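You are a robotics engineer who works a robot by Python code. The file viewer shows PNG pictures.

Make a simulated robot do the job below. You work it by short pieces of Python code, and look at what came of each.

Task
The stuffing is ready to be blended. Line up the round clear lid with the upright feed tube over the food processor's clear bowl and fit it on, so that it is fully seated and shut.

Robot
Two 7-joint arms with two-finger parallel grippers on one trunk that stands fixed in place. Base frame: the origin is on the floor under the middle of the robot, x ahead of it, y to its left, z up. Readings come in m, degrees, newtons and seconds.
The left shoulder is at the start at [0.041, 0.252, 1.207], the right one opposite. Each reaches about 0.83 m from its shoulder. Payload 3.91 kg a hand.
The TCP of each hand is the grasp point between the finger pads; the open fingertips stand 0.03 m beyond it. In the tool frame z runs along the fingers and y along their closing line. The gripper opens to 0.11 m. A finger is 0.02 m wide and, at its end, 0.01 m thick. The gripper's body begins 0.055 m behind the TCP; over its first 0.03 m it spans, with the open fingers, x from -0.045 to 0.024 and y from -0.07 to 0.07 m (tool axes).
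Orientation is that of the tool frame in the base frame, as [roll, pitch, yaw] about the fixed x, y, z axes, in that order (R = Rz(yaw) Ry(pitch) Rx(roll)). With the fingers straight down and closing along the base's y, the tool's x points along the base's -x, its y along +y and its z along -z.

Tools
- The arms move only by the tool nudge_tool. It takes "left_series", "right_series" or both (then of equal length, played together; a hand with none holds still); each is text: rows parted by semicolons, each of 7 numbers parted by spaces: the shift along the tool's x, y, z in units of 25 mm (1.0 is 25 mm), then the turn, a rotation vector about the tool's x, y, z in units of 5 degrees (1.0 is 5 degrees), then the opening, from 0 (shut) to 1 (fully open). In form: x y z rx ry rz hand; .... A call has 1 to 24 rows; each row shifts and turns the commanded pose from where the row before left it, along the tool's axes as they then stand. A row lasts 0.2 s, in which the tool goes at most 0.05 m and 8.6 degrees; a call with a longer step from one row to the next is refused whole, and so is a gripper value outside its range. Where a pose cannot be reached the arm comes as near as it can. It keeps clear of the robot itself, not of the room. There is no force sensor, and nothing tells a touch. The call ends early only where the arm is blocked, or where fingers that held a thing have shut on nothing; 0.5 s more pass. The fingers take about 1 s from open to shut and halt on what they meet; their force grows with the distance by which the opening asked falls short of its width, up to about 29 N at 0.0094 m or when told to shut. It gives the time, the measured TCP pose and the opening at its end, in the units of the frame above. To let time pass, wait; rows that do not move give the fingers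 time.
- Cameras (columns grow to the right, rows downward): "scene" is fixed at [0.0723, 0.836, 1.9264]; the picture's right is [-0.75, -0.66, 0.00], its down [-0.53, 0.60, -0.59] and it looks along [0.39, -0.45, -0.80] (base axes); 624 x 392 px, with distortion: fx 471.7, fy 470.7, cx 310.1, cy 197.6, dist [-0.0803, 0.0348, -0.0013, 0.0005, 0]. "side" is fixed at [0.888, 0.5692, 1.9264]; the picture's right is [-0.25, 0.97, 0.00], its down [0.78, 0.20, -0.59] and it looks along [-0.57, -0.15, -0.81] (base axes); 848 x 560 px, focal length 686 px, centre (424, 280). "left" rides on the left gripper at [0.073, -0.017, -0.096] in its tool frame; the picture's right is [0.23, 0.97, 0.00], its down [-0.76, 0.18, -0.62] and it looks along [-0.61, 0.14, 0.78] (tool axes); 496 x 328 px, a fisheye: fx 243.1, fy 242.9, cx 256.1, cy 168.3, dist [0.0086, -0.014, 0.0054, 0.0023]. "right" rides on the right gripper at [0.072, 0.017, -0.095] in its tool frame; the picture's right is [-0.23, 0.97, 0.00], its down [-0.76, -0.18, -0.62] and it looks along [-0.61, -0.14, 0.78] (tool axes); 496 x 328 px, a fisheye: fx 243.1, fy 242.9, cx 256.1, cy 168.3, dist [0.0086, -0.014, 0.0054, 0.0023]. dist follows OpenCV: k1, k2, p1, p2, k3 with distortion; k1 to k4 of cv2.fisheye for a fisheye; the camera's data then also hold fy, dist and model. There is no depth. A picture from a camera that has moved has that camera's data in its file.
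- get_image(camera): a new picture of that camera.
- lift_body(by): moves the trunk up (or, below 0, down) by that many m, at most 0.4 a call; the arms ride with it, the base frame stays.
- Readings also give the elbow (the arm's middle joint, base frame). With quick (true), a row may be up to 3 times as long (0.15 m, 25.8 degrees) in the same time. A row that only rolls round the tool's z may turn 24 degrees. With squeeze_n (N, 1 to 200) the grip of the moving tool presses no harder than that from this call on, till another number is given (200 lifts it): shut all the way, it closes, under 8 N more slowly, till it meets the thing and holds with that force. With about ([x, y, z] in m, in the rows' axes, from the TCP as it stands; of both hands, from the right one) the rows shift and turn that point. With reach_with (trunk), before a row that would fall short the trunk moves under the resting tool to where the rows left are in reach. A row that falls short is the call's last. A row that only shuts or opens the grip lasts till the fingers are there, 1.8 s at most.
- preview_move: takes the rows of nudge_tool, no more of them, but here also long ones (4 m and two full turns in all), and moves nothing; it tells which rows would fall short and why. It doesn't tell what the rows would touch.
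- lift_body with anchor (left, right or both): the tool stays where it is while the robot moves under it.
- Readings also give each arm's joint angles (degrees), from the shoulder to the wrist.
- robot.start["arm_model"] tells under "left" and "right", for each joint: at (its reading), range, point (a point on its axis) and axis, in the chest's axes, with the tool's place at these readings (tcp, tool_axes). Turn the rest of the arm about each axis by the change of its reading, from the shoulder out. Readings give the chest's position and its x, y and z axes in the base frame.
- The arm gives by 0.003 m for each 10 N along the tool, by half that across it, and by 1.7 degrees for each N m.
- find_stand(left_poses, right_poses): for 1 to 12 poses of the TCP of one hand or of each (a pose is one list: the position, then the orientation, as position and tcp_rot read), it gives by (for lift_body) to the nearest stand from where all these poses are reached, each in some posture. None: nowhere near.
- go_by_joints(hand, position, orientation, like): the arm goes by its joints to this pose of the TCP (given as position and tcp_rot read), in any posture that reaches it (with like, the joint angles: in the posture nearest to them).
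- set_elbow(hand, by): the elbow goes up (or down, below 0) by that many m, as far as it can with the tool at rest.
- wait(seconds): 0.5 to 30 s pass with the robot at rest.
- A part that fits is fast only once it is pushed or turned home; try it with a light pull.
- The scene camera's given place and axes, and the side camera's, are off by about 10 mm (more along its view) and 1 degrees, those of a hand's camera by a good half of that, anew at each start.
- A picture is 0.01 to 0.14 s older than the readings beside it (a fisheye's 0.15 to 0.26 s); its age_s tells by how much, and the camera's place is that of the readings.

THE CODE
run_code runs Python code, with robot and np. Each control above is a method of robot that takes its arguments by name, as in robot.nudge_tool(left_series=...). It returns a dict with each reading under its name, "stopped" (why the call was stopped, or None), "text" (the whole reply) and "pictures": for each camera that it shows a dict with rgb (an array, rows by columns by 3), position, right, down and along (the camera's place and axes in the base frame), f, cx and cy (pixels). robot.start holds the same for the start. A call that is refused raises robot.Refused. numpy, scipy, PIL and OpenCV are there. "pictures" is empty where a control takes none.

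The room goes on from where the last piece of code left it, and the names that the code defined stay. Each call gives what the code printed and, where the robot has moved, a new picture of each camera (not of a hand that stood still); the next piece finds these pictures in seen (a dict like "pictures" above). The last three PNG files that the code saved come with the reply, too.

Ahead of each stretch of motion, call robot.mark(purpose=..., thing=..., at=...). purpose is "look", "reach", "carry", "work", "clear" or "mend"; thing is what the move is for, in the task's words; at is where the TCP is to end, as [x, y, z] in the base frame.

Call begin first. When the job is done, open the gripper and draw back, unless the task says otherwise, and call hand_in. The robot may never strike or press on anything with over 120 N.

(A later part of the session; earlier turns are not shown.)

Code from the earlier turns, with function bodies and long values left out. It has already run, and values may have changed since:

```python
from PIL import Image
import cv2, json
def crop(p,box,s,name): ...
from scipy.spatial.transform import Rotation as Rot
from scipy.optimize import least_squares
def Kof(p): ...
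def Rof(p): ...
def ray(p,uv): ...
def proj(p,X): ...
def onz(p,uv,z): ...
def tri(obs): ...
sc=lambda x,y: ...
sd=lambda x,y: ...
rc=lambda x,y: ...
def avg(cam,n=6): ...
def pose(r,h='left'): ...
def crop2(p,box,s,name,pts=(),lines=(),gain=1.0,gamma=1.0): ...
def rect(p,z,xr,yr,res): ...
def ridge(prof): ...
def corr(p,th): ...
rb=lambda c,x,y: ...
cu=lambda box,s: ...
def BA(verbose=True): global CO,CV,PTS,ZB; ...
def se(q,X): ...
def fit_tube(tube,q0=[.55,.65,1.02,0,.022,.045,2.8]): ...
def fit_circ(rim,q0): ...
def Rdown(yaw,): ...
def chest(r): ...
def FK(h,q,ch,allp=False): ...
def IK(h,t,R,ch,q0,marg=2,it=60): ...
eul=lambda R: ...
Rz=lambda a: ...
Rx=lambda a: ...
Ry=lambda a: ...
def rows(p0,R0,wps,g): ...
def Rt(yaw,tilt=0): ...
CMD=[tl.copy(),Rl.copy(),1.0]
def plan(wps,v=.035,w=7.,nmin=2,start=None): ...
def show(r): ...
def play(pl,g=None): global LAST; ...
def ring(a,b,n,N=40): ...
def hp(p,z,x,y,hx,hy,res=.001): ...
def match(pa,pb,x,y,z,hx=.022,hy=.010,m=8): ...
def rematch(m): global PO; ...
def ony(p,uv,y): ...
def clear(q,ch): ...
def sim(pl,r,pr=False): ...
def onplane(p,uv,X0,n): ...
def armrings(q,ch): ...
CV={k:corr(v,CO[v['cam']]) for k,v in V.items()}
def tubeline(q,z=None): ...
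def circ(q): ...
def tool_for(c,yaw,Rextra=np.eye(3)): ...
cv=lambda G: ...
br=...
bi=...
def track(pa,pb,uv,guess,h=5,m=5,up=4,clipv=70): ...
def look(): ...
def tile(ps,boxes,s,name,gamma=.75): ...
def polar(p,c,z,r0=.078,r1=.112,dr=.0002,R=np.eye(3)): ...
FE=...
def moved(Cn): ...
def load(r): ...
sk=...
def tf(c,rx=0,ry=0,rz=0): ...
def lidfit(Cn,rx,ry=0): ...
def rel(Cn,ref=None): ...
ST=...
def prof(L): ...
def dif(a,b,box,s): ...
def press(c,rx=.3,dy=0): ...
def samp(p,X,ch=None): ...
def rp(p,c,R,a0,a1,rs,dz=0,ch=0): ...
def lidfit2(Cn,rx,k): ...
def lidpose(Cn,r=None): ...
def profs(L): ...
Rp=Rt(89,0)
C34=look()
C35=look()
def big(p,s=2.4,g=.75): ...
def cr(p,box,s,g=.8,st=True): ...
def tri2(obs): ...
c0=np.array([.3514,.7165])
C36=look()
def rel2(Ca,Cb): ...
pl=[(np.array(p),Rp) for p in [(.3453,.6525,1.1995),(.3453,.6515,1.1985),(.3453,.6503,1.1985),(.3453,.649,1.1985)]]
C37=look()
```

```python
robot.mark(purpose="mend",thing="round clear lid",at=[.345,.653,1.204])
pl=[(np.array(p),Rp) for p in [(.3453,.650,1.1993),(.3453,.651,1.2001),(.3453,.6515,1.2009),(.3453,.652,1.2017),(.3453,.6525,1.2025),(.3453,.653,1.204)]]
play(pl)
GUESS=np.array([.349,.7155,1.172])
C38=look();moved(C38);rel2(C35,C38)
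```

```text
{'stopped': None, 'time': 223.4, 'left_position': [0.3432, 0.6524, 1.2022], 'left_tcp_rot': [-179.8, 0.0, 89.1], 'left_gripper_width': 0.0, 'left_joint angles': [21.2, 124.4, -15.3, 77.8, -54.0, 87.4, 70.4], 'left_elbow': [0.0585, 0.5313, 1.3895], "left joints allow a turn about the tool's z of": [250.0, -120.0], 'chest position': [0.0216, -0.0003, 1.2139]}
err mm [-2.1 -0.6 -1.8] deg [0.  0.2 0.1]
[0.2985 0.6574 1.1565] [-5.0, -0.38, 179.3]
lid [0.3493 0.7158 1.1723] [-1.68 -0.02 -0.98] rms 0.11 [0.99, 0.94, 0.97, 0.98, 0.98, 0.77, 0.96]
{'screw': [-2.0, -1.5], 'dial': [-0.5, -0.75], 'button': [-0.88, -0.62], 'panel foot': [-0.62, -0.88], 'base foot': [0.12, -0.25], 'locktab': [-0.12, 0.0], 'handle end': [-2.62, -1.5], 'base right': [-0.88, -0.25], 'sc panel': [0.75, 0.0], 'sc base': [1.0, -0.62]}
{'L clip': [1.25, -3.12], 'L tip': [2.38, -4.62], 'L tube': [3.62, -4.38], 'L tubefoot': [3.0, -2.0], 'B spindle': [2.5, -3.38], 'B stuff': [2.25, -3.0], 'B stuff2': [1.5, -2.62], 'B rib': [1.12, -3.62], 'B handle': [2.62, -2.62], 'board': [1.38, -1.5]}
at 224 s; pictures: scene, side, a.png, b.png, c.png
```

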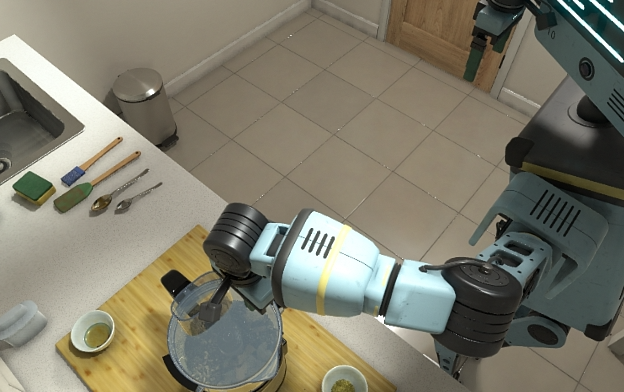

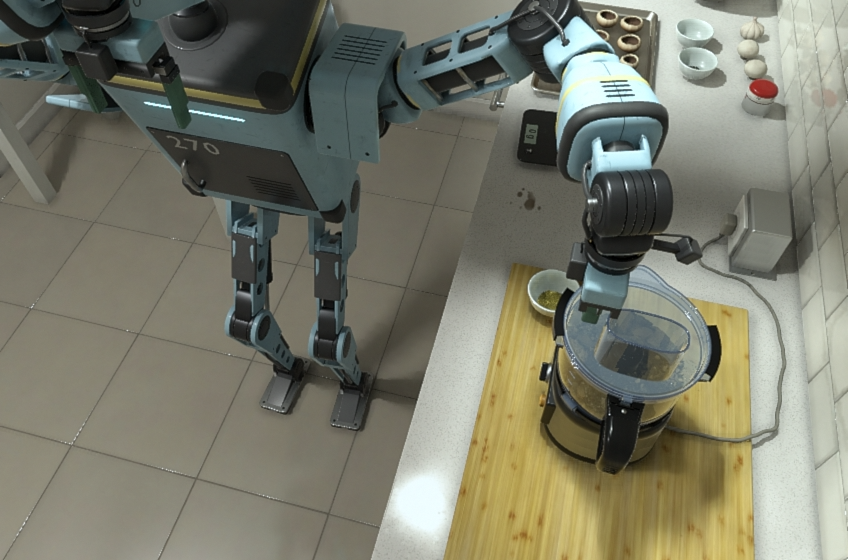

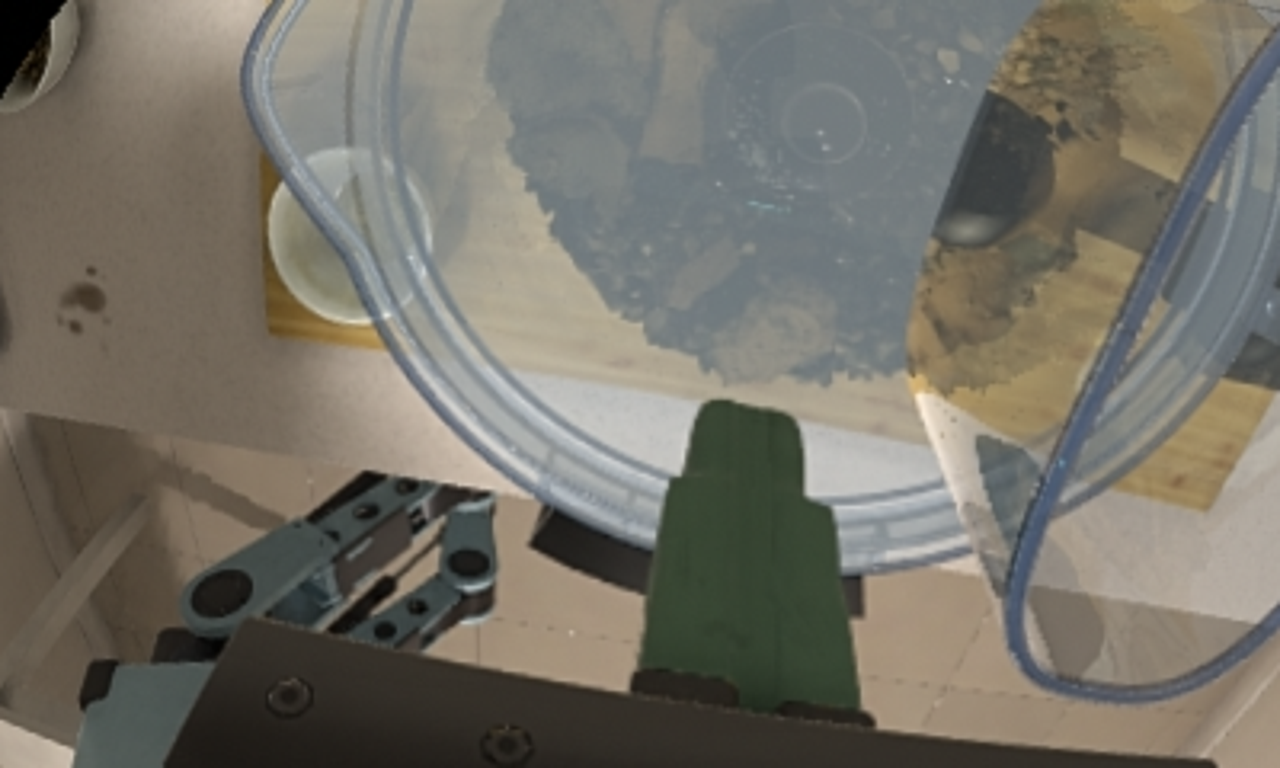

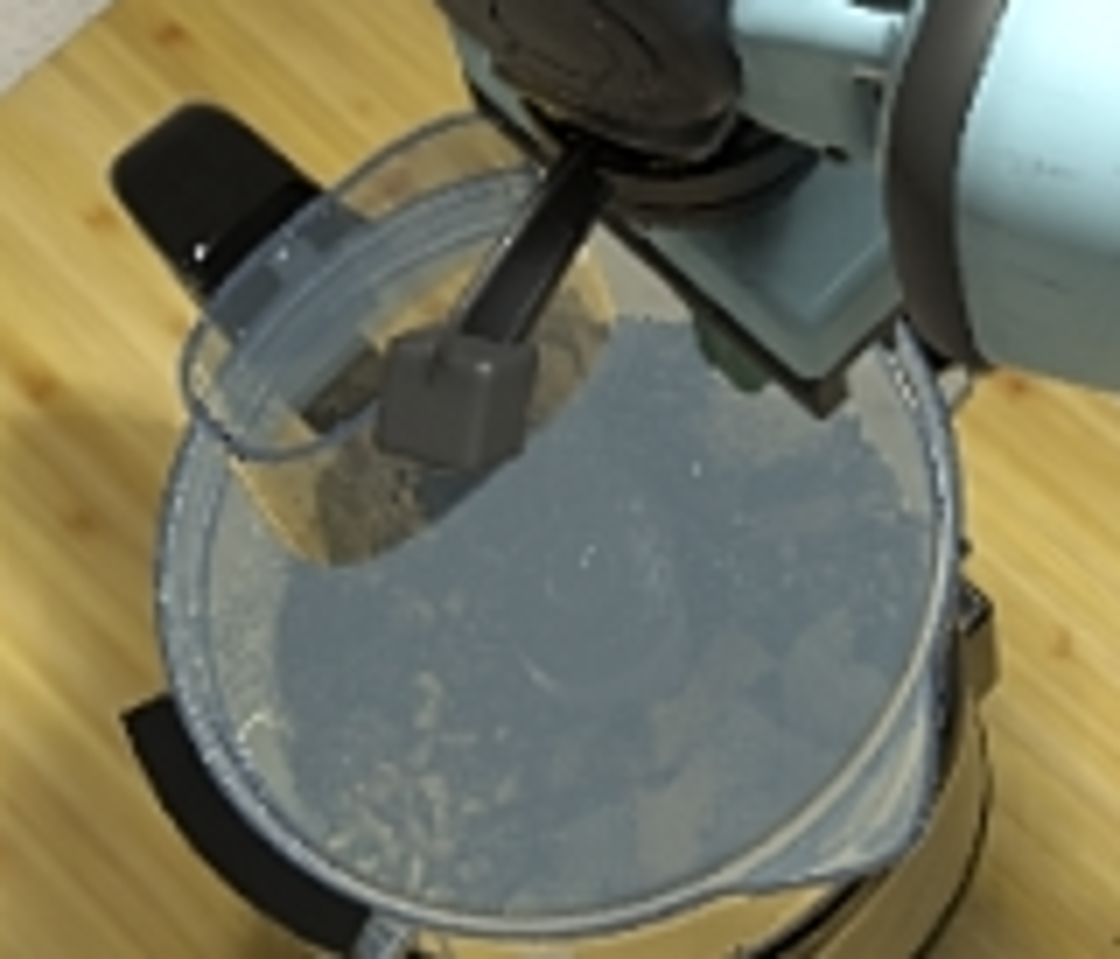

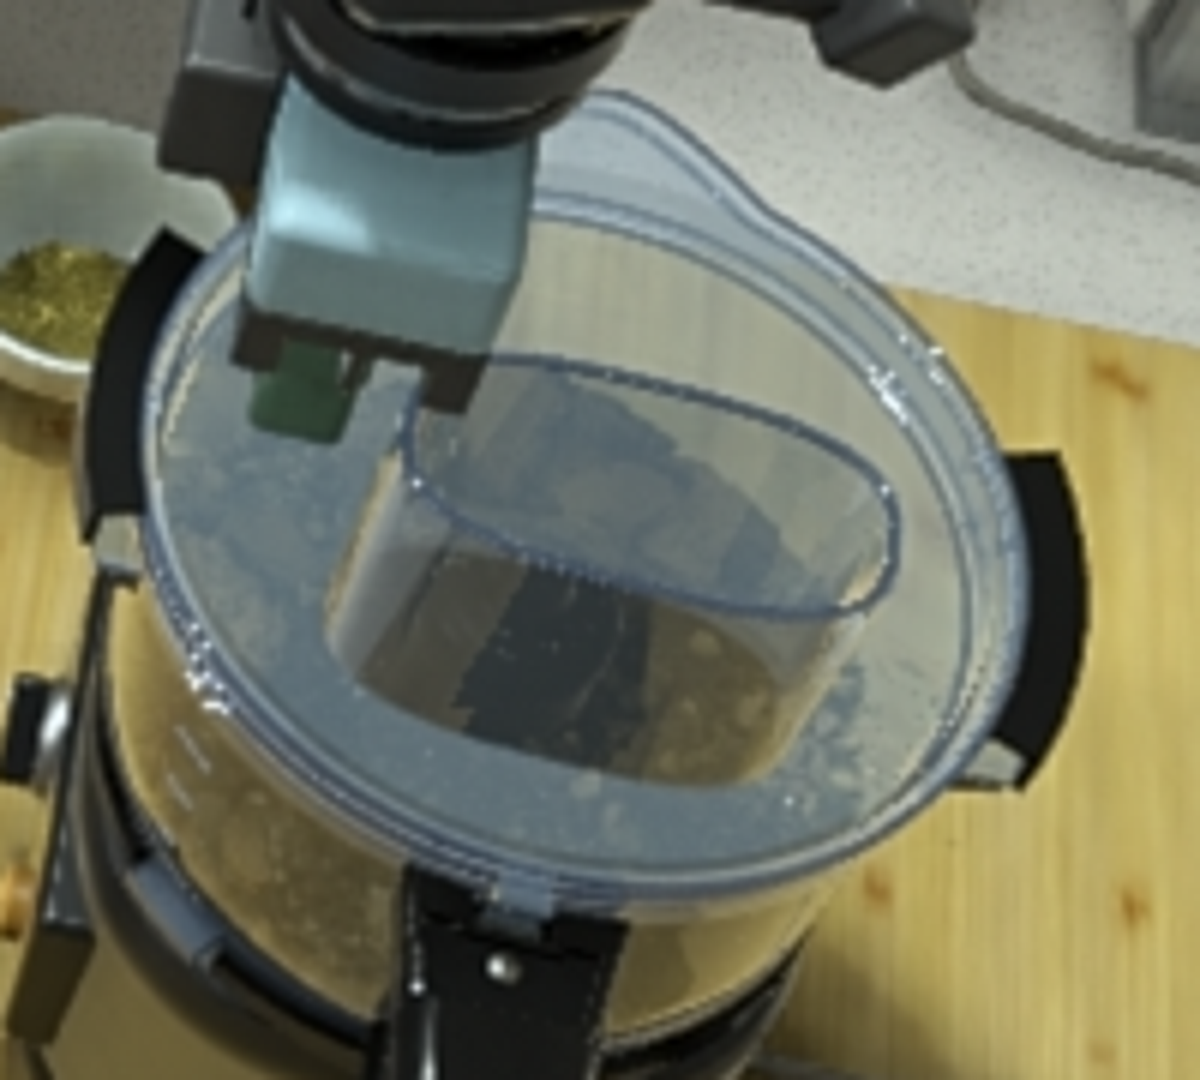

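```python
G={'left':dict(avg('left',10),cam='left')};H38=cv(G)['left']
def unwrap(p,c,z,r0=.075,r1=.112,a0=-200,a1=20,dr=.0001,da=.2,tilt=(0,0)):
    r=np.arange(r0,r1,dr);a=np.radians(np.arange(a0,a1,da));A,Rr_=np.meshgrid(a,r)
    x=Rr_*np.cos(A);y=Rr_*np.sin(A)
    X=np.stack([c[0]+x,c[1]+y,z+y*np.radians(tilt[0])-x*np.radians(tilt[1])],-1).reshape(-1,3)
    uv=np.array(proj(p,X)).reshape(len(r),len(a),2).astype(np.float32)
    return cv2.remap(p['rgb'],uv[...,0],uv[...,1],cv2.INTER_CUBIC)
u=unwrap(H38,(.3493,.7158),1.1715,tilt=(-1.6,0),a0=-220,a1=40)
Image.fromarray(np.clip((cv2.resize(u,None,fx=1,fy=2).astype(float)-70)*2,0,255).astype(np.uint8)).save('a.png')
Image.fromarray(cr(H38,(85,0,465,200),4)).save('b.png')
```

```text
at 224 s; pictures: a.png, b.png
```

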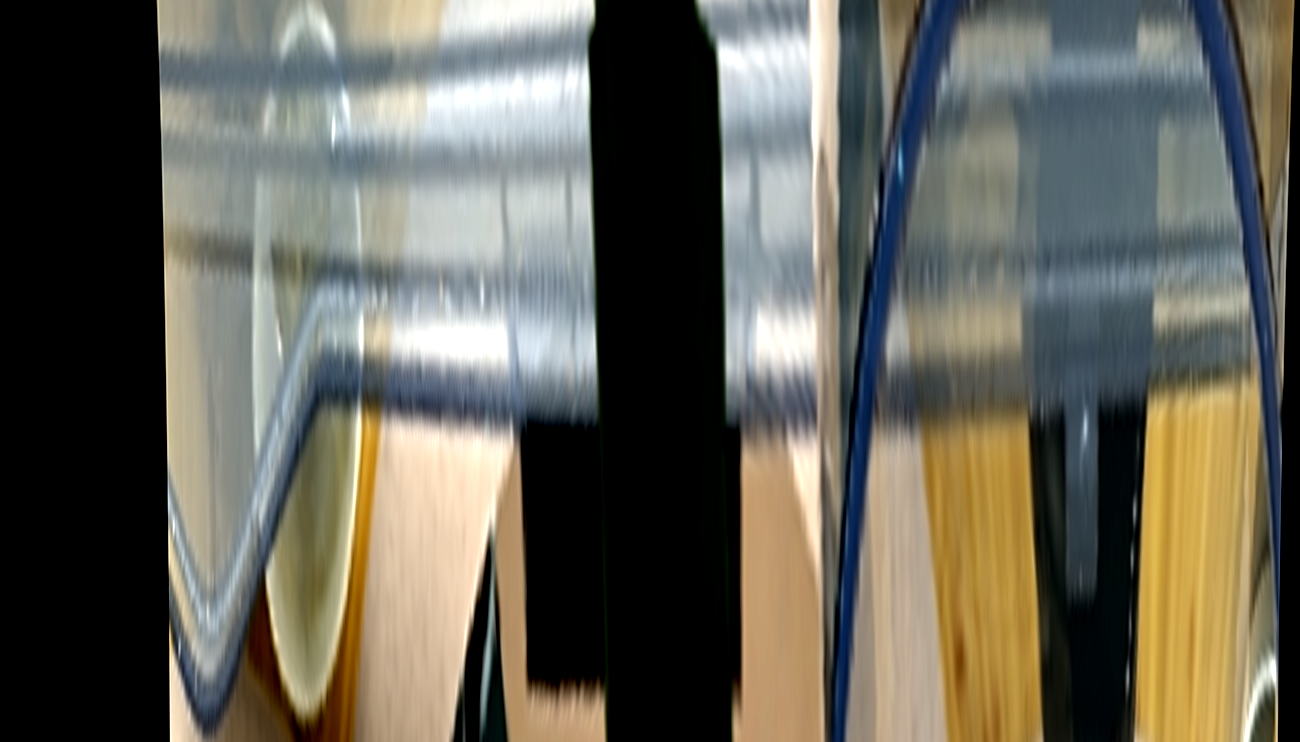

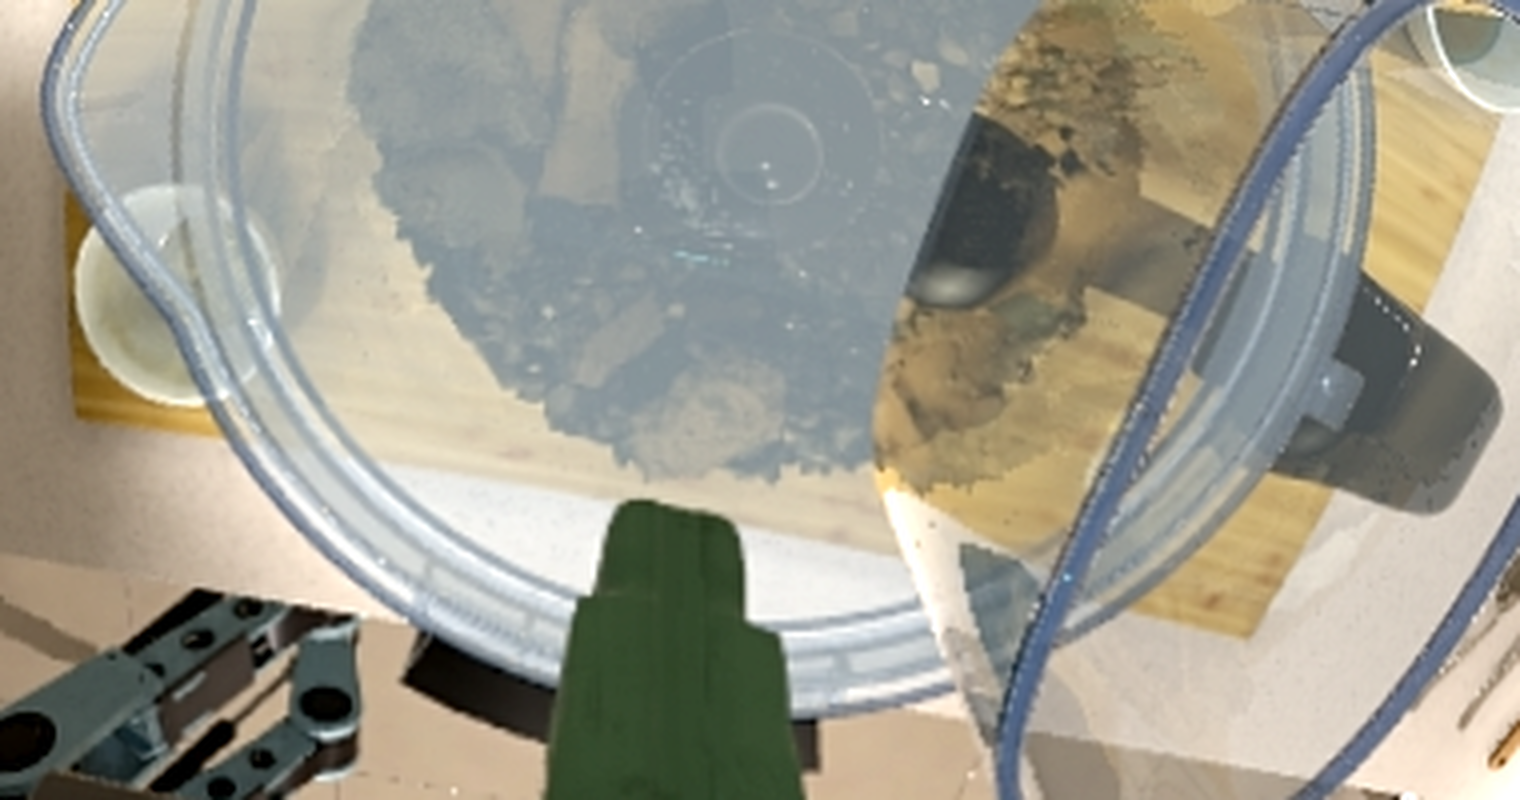

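```python
def fc(D,x0):
    def res(v):
        o=[]
        for k,U in D.items():
            X=np.array(onz(CV[k],np.array(U),v[2]));o.append(np.hypot(X[:,0]-v[0],X[:,1]-v[1])-v[3])
        return np.concatenate(o)*1e3
    o=least_squares(res,x0);return o.x,o.fun.std().round(2)
print(fc(br,[.35,.716,1.165,.094]));print(fc(bi,[.35,.716,1.155,.09]))
print(fc(sk,[.59,.66,.93,.09]))
for z in (.925,.93,.935,.94):
    for k,U in sk.items():
        X=np.array(onz(CV[k],np.array(U),z));o=least_squares(lambda v:np.hypot(X[:,0]-v[0],X[:,1]-v[1])-v[2],[.59,.66,.09]);print(z,k,o.x)
Image.fromarray(cr(CV['left2'],(95,0,325,190),6)).save('a.png')
Image.fromarray(cr(CV['left5'],(20,0,345,210),4)).save('b.png')
```

```text
(array([0.3514, 0.7168, 1.1652, 0.0946]), np.float64(0.71))
(array([0.3512, 0.7159, 1.1547, 0.0875]), np.float64(0.73))
(array([0.5891, 0.6531, 0.9354, 0.0893]), np.float64(1.87))
0.925 left2 [0.5906 0.6556 0.0929]
0.925 left1 [0.5915 0.6603 0.0922]
0.93 left2 [0.5901 0.6534 0.0909]
0.93 left1 [0.5905 0.6578 0.0909]
0.935 left2 [0.5895 0.6513 0.0889]
0.935 left1 [0.5894 0.6553 0.0896]
0.94 left2 [0.5889 0.6491 0.0869]
0.94 left1 [0.5884 0.6528 0.0883]
at 224 s; pictures: a.png, b.png
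```

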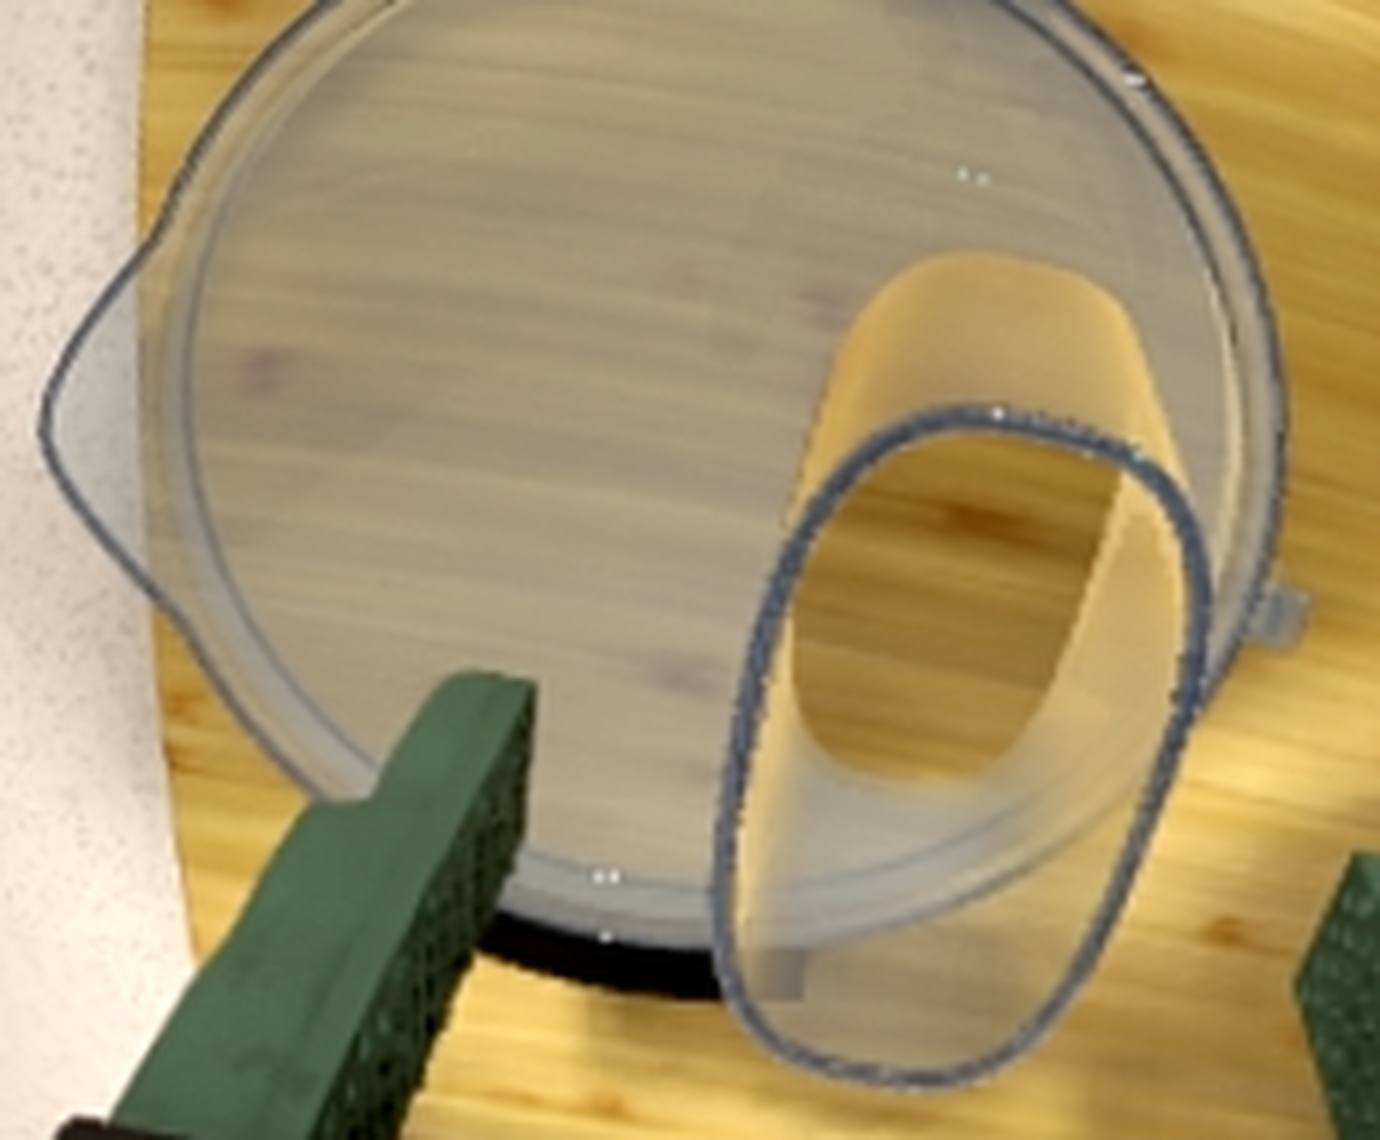

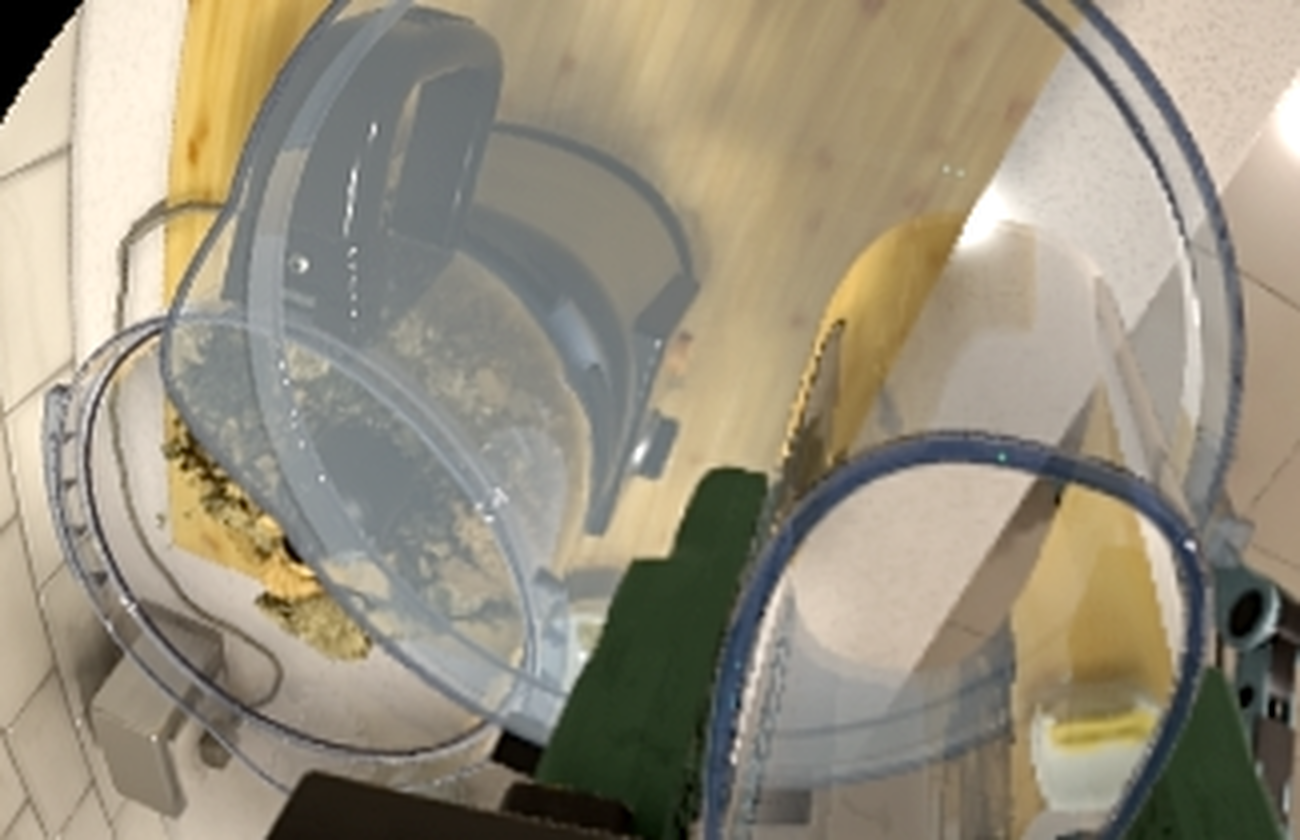

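```python
import io,contextlib
for i in range(7,39):
    Ci=globals()['C%d'%i];Ri=globals().get('R%d'%i)
    GUESS=np.array([.3495,.7158,1.173])
    with contextlib.redirect_stdout(io.StringIO()): v=lidpose(Ci)
    mv={n:(track(CV[c+'0'],Ci[c],u,u,h=5,m=5,up=8,clipv=255)[0]-u).round(1).tolist() for n,(c,u) in FE.items() if n in('screw','button')}
    s=''
    if isinstance(Ri,dict) and 'left_position' in Ri: s=str(Ri['left_position'])+str(Ri['left_tcp_rot'])
    print(i,(v[:3]*1e3).round(1),np.degrees(v[3:]).round(1),'-y %.1f +y %.1f'%(v[2]*1e3-v[3]*100,v[2]*1e3+v[3]*100),mv,s)
print(ST if len(str(ST))<1500 else list(ST.keys()))
```

```text
7 [ 350.8  716.3 1172.2] [ 0.8  0.1 -0. ] -y 1170.7 +y 1173.7 {'screw': [0.0, 0.1], 'button': [0.0, 0.0]} [0.3954, 0.71, 1.2188][-180.0, 3.9, 89.1]
8 [ 350.8  716.5 1171.9] [1.1 0.3 0.2] -y 1170.0 +y 1173.8 {'screw': [0.5, 0.2], 'button': [0.0, 0.1]} [0.3945, 0.7117, 1.2184][-179.8, 4.9, 88.9]
9 [ 350.8  717.  1172.2] [0.9 0.1 0.6] -y 1170.5 +y 1173.8 {'screw': [1.2, 0.5], 'button': [0.0, 0.2]} [0.3947, 0.7125, 1.217][180.0, 5.6, 89.2]
10 [ 350.  717. 1177.] [1.2 0.3 0.1] -y 1174.9 +y 1179.1 {'screw': [1.1, 0.4], 'button': [0.0, 0.1]} [0.395, 0.7122, 1.2236][180.0, 5.3, 88.8]
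11 [ 349.   713.2 1177.5] [-1.8  0.6  0.7] -y 1180.7 +y 1174.4 {'screw': [0.2, 0.1], 'button': [0.0, 0.1]} [0.3954, 0.7102, 1.224][-179.6, 7.6, 89.9]
12 [ 351.   717.9 1173.2] [-1.4  0.3  0.4] -y 1175.5 +y 1170.8 {'screw': [0.5, 0.2], 'button': [0.0, 0.2]} [0.3953, 0.7165, 1.2189][-179.9, 7.0, 89.4]
13 [ 350.5  715.3 1172.2] [-0.7  0.1 -0.1] -y 1173.5 +y 1171.0 {'screw': [-1.6, -0.5], 'button': [-0.6, 0.2]} [0.3953, 0.7127, 1.2181][180.0, 6.2, 89.2]
14 [ 350.7  717.3 1173.5] [-1.6  0.1  0.1] -y 1176.2 +y 1170.8 {'screw': [-0.1, 0.1], 'button': [0.0, 0.0]} [0.3943, 0.7148, 1.2201][179.8, 6.9, 89.1]
15 [ 350.3  717.1 1173.2] [-1.5 -0.4 -0.1] -y 1175.8 +y 1170.6 {'screw': [-0.5, -0.1], 'button': [0.0, 0.0]} [0.3942, 0.7141, 1.2189][179.6, 6.8, 89.0]
16 [ 349.8  715.  1172.6] [-0.5  0.1 -0.5] -y 1173.6 +y 1171.7 {'screw': [-2.0, -0.6], 'button': [-0.5, 0.1]} [0.3954, 0.7117, 1.2191][180.0, 5.9, 88.7]
17 [ 349.9  716.6 1171.2] [-1.9  0.7 -0.6] -y 1174.4 +y 1168.0 {'screw': [-0.9, -0.6], 'button': [0.0, -0.1]} [0.3959, 0.7142, 1.2165][-179.5, 6.1, 89.2]
18 [ 349.9  716.9 1171.6] [-2.  -0.1 -0.5] -y 1175.2 +y 1168.1 {'screw': [-0.9, -0.6], 'button': [-0.1, -0.1]} [0.3956, 0.7137, 1.2174][179.7, 6.5, 89.1]
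19 [ 348.7  716.6 1171.5] [-1.3 -0.  -0.7] -y 1173.8 +y 1169.1 {'screw': [-0.8, -1.2], 'button': [0.0, -0.2]} [0.3928, 0.7131, 1.2161][179.8, 5.8, 89.1]
20 [ 348.3  715.6 1171.8] [-1.1  0.  -1. ] -y 1173.8 +y 1169.9 {'screw': [-2.0, -1.8], 'button': [-0.9, -0.4]} [0.393, 0.7111, 1.218][179.8, 5.5, 88.9]
21 [ 349.3  716.4 1172.1] [-1.6  0.2 -0.5] -y 1175.0 +y 1169.3 {'screw': [-1.4, -1.4], 'button': [-0.8, -0.4]} [0.3942, 0.7126, 1.2171][-179.9, 5.8, 89.2]
22 [ 348.5  715.9 1172.6] [-1.2 -0.3 -1.1] -y 1174.8 +y 1170.4 {'screw': [-2.0, -1.6], 'button': [-0.8, -0.4]} [0.3925, 0.7129, 1.2194][179.5, 5.9, 89.0]
23 [ 348.5  714.  1175. ] [-0.8 -0.4 -0.8] -y 1176.4 +y 1173.6 {'screw': [-3.0, -2.2], 'button': [-0.8, -0.4]} [0.3938, 0.7105, 1.222][179.5, 5.4, 89.1]
24 [ 348.8  716.6 1170.5] [-1.7  0.3 -0.5] -y 1173.4 +y 1167.6 {'screw': [-1.2, -1.4], 'button': [-0.8, -0.4]} [0.3927, 0.7144, 1.2079][-179.7, 6.0, 89.0]
25 [ 348.9  716.4 1171.4] [-1.8 -0.3 -0.5] -y 1174.6 +y 1168.2 {'screw': [-1.6, -1.5], 'button': [-0.8, -0.4]} [0.3932, 0.7132, 1.2096][179.5, 5.9, 88.9]
26 [ 348.6  716.  1174.7] [-0.8 -0.4 -0.5] -y 1176.0 +y 1173.3 {'screw': [-1.4, -1.6], 'button': [-0.8, -0.4]} [0.392, 0.7108, 1.2111][179.4, 4.7, 88.8]
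27 [ 348.8  716.  1172. ] [-1.5 -0.2 -0.9] -y 1174.7 +y 1169.3 {'screw': [-1.9, -1.5], 'button': [-0.8, -0.5]} [0.3933, 0.7127, 1.209][179.8, 5.6, 88.6]
28 [ 348.5  715.4 1171.9] [-1.5  0.2 -0.9] -y 1174.5 +y 1169.4 {'screw': [-2.1, -1.8], 'button': [-0.9, -0.5]} [0.3938, 0.7115, 1.2084][180.0, 4.6, 89.0]
29 [ 348.3  714.6 1173.8] [-0.6 -0.5 -0.7] -y 1174.9 +y 1172.6 {'screw': [-2.1, -2.2], 'button': [-0.8, -0.5]} [0.3919, 0.71, 1.2111][179.4, 3.8, 89.2]
30 [ 348.8  715.3 1174.7] [-0.5  0.1 -0.7] -y 1175.7 +y 1173.8 {'screw': [-1.8, -1.6], 'button': [-0.8, -0.6]} 
31 [ 348.5  715.5 1173.3] [-0.9  0.2 -0.9] -y 1174.9 +y 1171.6 {'screw': [-1.9, -1.8], 'button': [-0.8, -0.6]} 
32 [ 348.8  716.1 1172.2] [-1.4  0.3 -1.1] -y 1174.7 +y 1169.7 {'screw': [-1.8, -1.6], 'button': [-0.8, -0.6]} 
33 [ 348.9  716.1 1172.5] [-1.6  0.1 -1. ] -y 1175.3 +y 1169.7 {'screw': [-1.6, -1.5], 'button': [-0.8, -0.6]} 
34 [ 348.4  716.2 1171.6] [-1.3 -0.  -1.2] -y 1173.8 +y 1169.4 {'screw': [-1.6, -1.6], 'button': [-0.8, -0.6]} 
35 [ 349.1  716.3 1172. ] [-1.6  0.1 -1. ] -y 1174.8 +y 1169.2 {'screw': [-1.4, -1.5], 'button': [-0.8, -0.5]} 
36 [ 349.   716.2 1172.1] [-1.5 -0.  -1. ] -y 1174.8 +y 1169.5 {'screw': [-1.4, -1.5], 'button': [-0.8, -0.5]} 
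37 [ 349.1  712.9 1173. ] [-0.9  0.  -1. ] -y 1174.6 +y 1171.4 {'screw': [-3.9, -2.2], 'button': [-1.5, -0.8]} 
38 [ 349.2  715.8 1172.3] [-1.7  0.1 -1. ] -y 1175.3 +y 1169.4 {'screw': [-2.0, -1.5], 'button': [-0.9, -0.6]} 
[6, 7, 8, 9, 10, 11, 12, 13, 14, 16, 17, 20, 21, 15, 18, 19, 22, 23, 24]
at 224 s; pictures: none, as the robot has not moved
```

```python
Rg=Rt(89,1.6);pG=np.array([.394,.7158,1.2055])
pl=plan([(np.array([.348,.649,1.214]),Rp),(np.array([.37,.641,1.217]),Rt(89,.5)),(np.array([.392,.642,1.217]),Rt(89,1))],v=.011)
n1=len(pl)
pl+=plan([(np.array([.394,.66,1.216]),Rt(89,1.3)),(np.array([.394,.70,1.210]),Rg),(pG,Rg)],v=.013,start=pl[-1])
gs=list(np.clip(np.linspace(-.1,.9,n1),0,.68))+[.68]*(len(pl)-n1)
print(len(pl),[(p.round(3).tolist(),round(g,2)) for (p,_),g in zip(pl,gs)])
robot.mark(purpose="mend",thing="round clear lid",at=[float(v) for v in pG])
r=robot.nudge_tool(left_series=rows(CMD[0],CMD[1],pl,gs));LAST=r;CMD[:]=[pG,Rg,.68];show(r)
GUESS=np.array([.349,.7158,1.1723])
C39=look();moved(C39)
```

```text
12 [([0.346, 0.651, 1.21], np.float64(0.0)), ([0.352, 0.647, 1.215], np.float64(0.1)), ([0.363, 0.642, 1.217], np.float64(0.3)), ([0.375, 0.641, 1.217], np.float64(0.5)), ([0.386, 0.641, 1.217], np.float64(0.68)), ([0.392, 0.642, 1.217], np.float64(0.68)), ([0.393, 0.649, 1.217], 0.68), ([0.394, 0.664, 1.216], 0.68), ([0.394, 0.679, 1.214], 0.68), ([0.394, 0.694, 1.211], 0.68), ([0.394, 0.709, 1.208], 0.68), ([0.394, 0.716, 1.206], 0.68)]
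{'stopped': None, 'time': 227.2, 'left_position': [0.3935, 0.7157, 1.2045], 'left_tcp_rot': [-180.0, 1.5, 88.9], 'left_gripper_width': 0.0753, 'left_joint angles': [-9.2, 124.7, 1.0, 44.8, -46.2, 93.2, 53.7], 'left_elbow': [0.1544, 0.527, 1.3596], "left joints allow a turn about the tool's z of": [230.0, -130.0], 'chest position': [0.0215, -0.0003, 1.214]}
[0.3489 0.7197 1.1586] [-3.5, -0.19, 179.09]
lid [0.3492 0.7159 1.1723] [-1.54  0.24 -1.02] rms 0.09 [0.99, 0.94, 0.97, 0.98, 0.98, 0.48, 0.96]
{'screw': [-1.88, -1.5], 'dial': [-0.62, -0.62], 'button': [-0.88, -0.62], 'panel foot': [-0.62, -0.88], 'base foot': [-1.0, -0.88], 'locktab': [0.0, 0.25], 'handle end': [-2.5, -1.38], 'base right': [-0.88, -0.25], 'sc panel': [0.75, 0.12], 'sc base': [1.12, -1.0]}
at 228 s; pictures: scene, left, side, a.png, b.png, c.png
```

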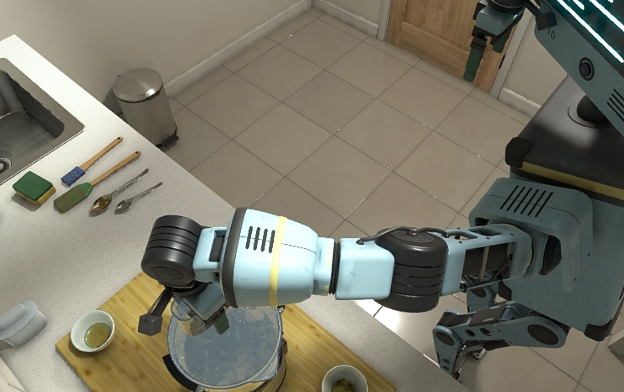

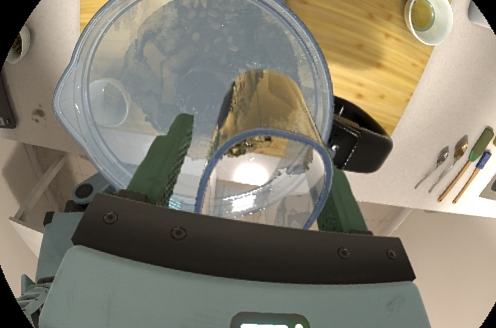

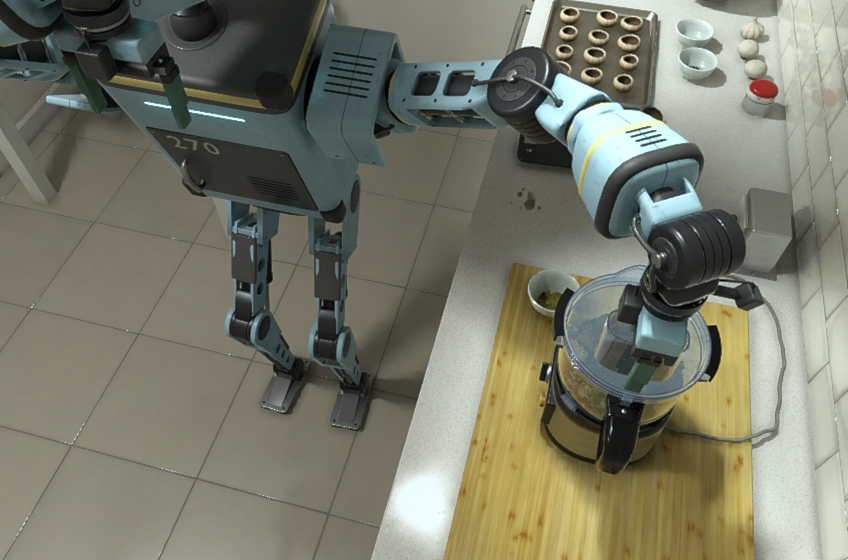

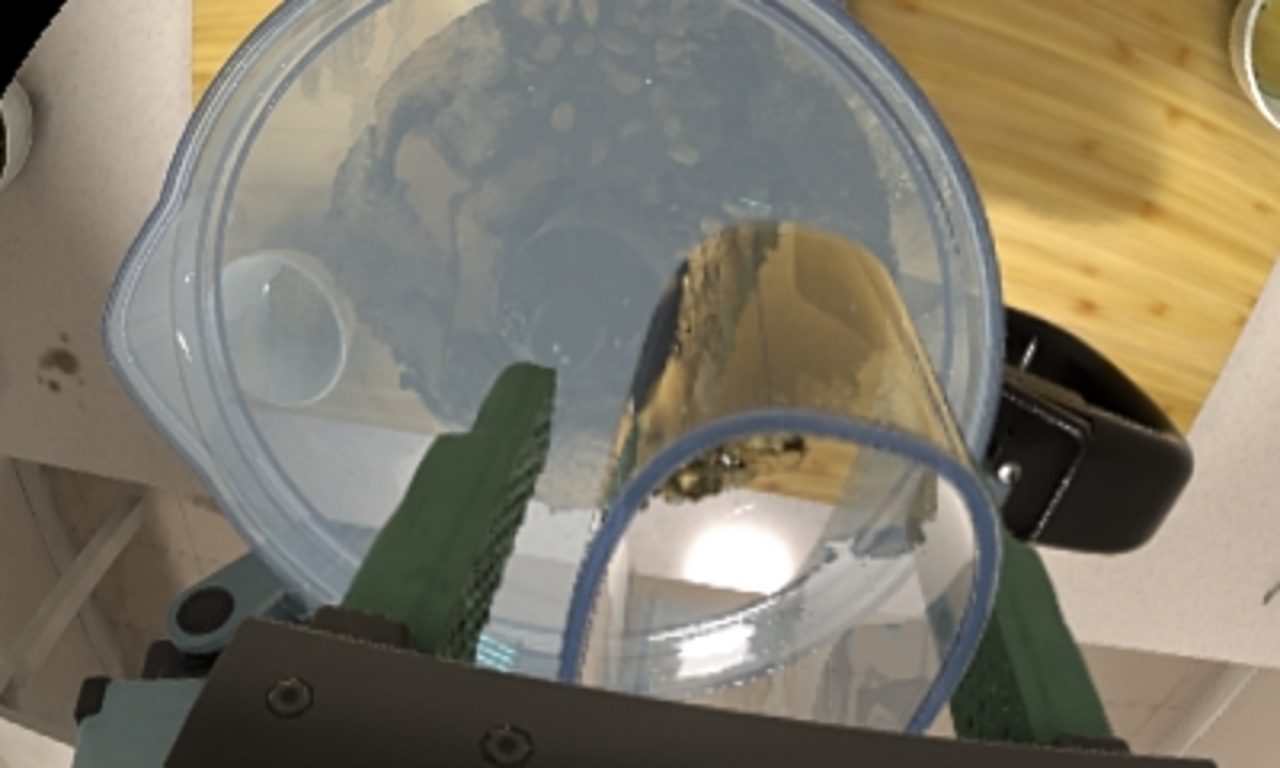

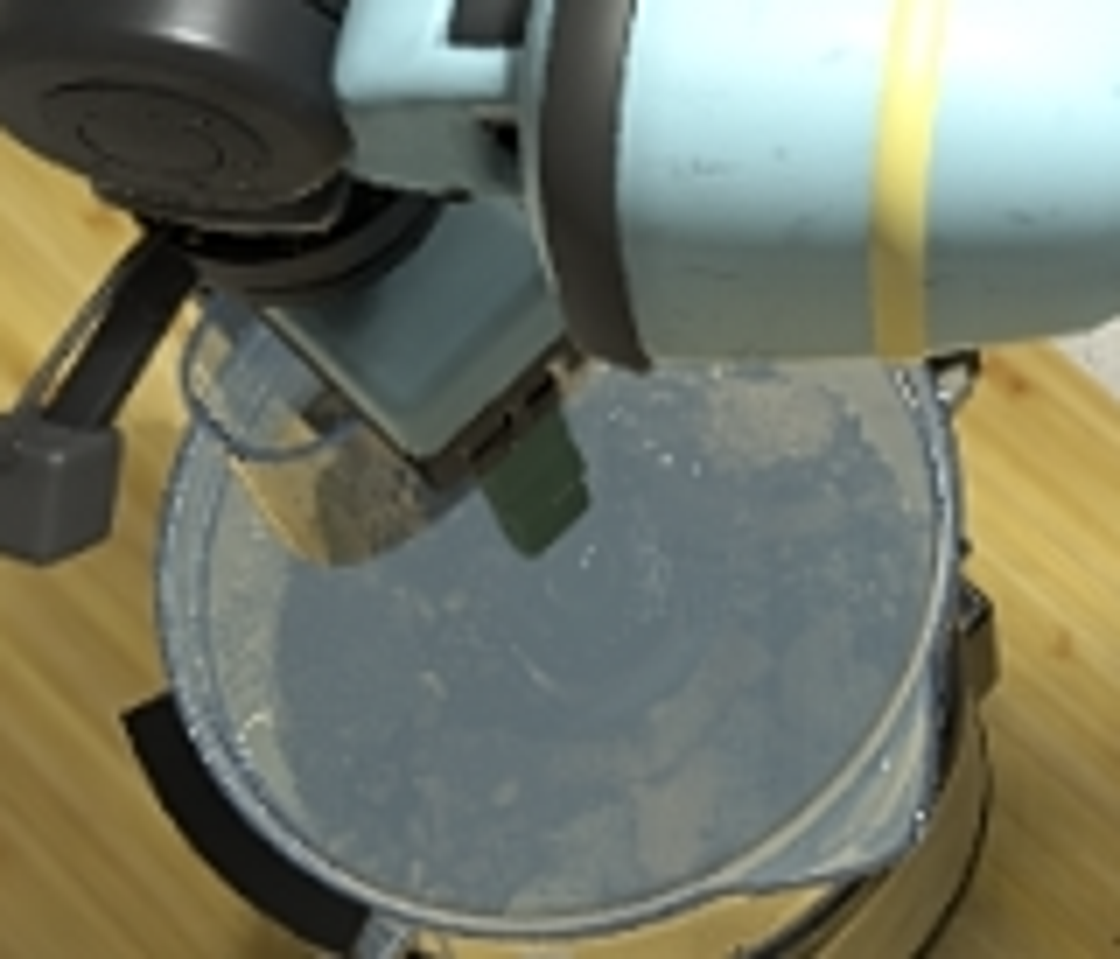

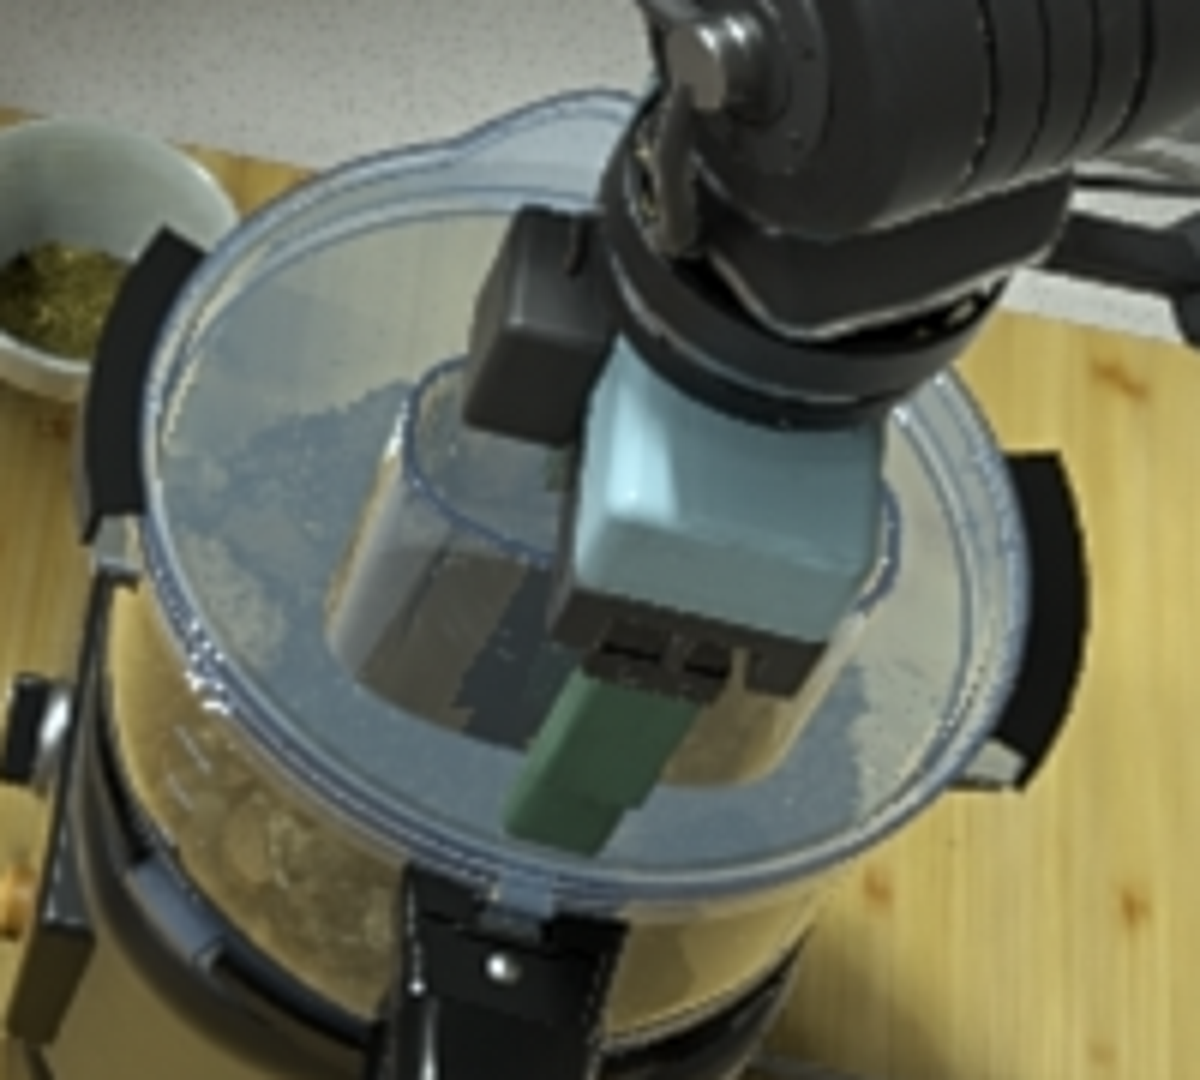

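```python
RL=Rot.from_rotvec(np.radians([-1.55,.1,-1.0])).as_matrix()
RLC=Rg.T@RL;offC=Rg.T@(np.array([.3492,.7159,1.1723])-np.array([.394,.7158,1.205]))
print(tf([.3492,.7159,1.1723],-1.55,.1,-1.0))
play([(pG,Rg)]*2,g=0)
p,R=tf([.3492,.7160,1.1765],0,.1,-1.0)
robot.mark(purpose="mend",thing="round clear lid",at=[float(v) for v in p])
play(plan([(p,R)],v=.0015,nmin=4))
GUESS=np.array([.3492,.716,1.176])
C40=look();moved(C40)
```

```text
(array([0.394 , 0.7158, 1.205 ]), array([[ 0.0174,  0.9998, -0.0005],
       [ 0.9995, -0.0175, -0.0279],
       [-0.0279,  0.    , -0.9996]]))
{'stopped': None, 'time': 228.8, 'left_position': [0.3928, 0.715, 1.2034], 'left_tcp_rot': [179.9, 1.5, 89.0], 'left_gripper_width': 0.0518, 'left_joint angles': [-9.5, 124.7, 1.1, 44.5, -46.1, 93.1, 53.6], 'left_elbow': [0.1575, 0.5251, 1.3596], "left joints allow a turn about the tool's z of": [230.0, -130.0], 'chest position': [0.0217, -0.0005, 1.214]}
err mm [-1.2 -0.8 -2.1] deg [ 0.1 -0.1  0. ]
{'stopped': None, 'time': 230.2, 'left_position': [0.3943, 0.7143, 1.207], 'left_tcp_rot': [-179.7, 0.4, 89.2], 'left_gripper_width': 0.0518, 'left_joint angles': [-8.8, 125.3, 0.5, 45.3, -46.7, 92.7, 54.5], 'left_elbow': [0.1538, 0.5271, 1.3642], "left joints allow a turn about the tool's z of": [230.0, -140.0], 'chest position': [0.0218, -0.0002, 1.214]}
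err mm [ 0.3 -0.7 -2.2] deg [-0.35  0.29  0.2 ]
[0.3495 0.7189 1.1614] [-4.6, -0.48, 179.4]
lid [0.3493 0.7159 1.176 ] [-0.61  0.29 -0.62] rms 0.06 [0.99, 0.96, 0.99, 0.98, 0.98, 0.72, 0.97]
{'screw': [-1.88, -1.5], 'dial': [-0.62, -0.62], 'button': [-0.88, -0.62], 'panel foot': [-0.62, -0.88], 'base foot': [-1.0, -0.88], 'locktab': [0.88, 1.12], 'handle end': [-2.5, -1.25], 'base right': [-0.75, -0.38], 'sc panel': [0.75, 0.12], 'sc base': [1.12, -0.88]}
at 234 s; pictures: scene, left, side, a.png, b.png, c.png
```

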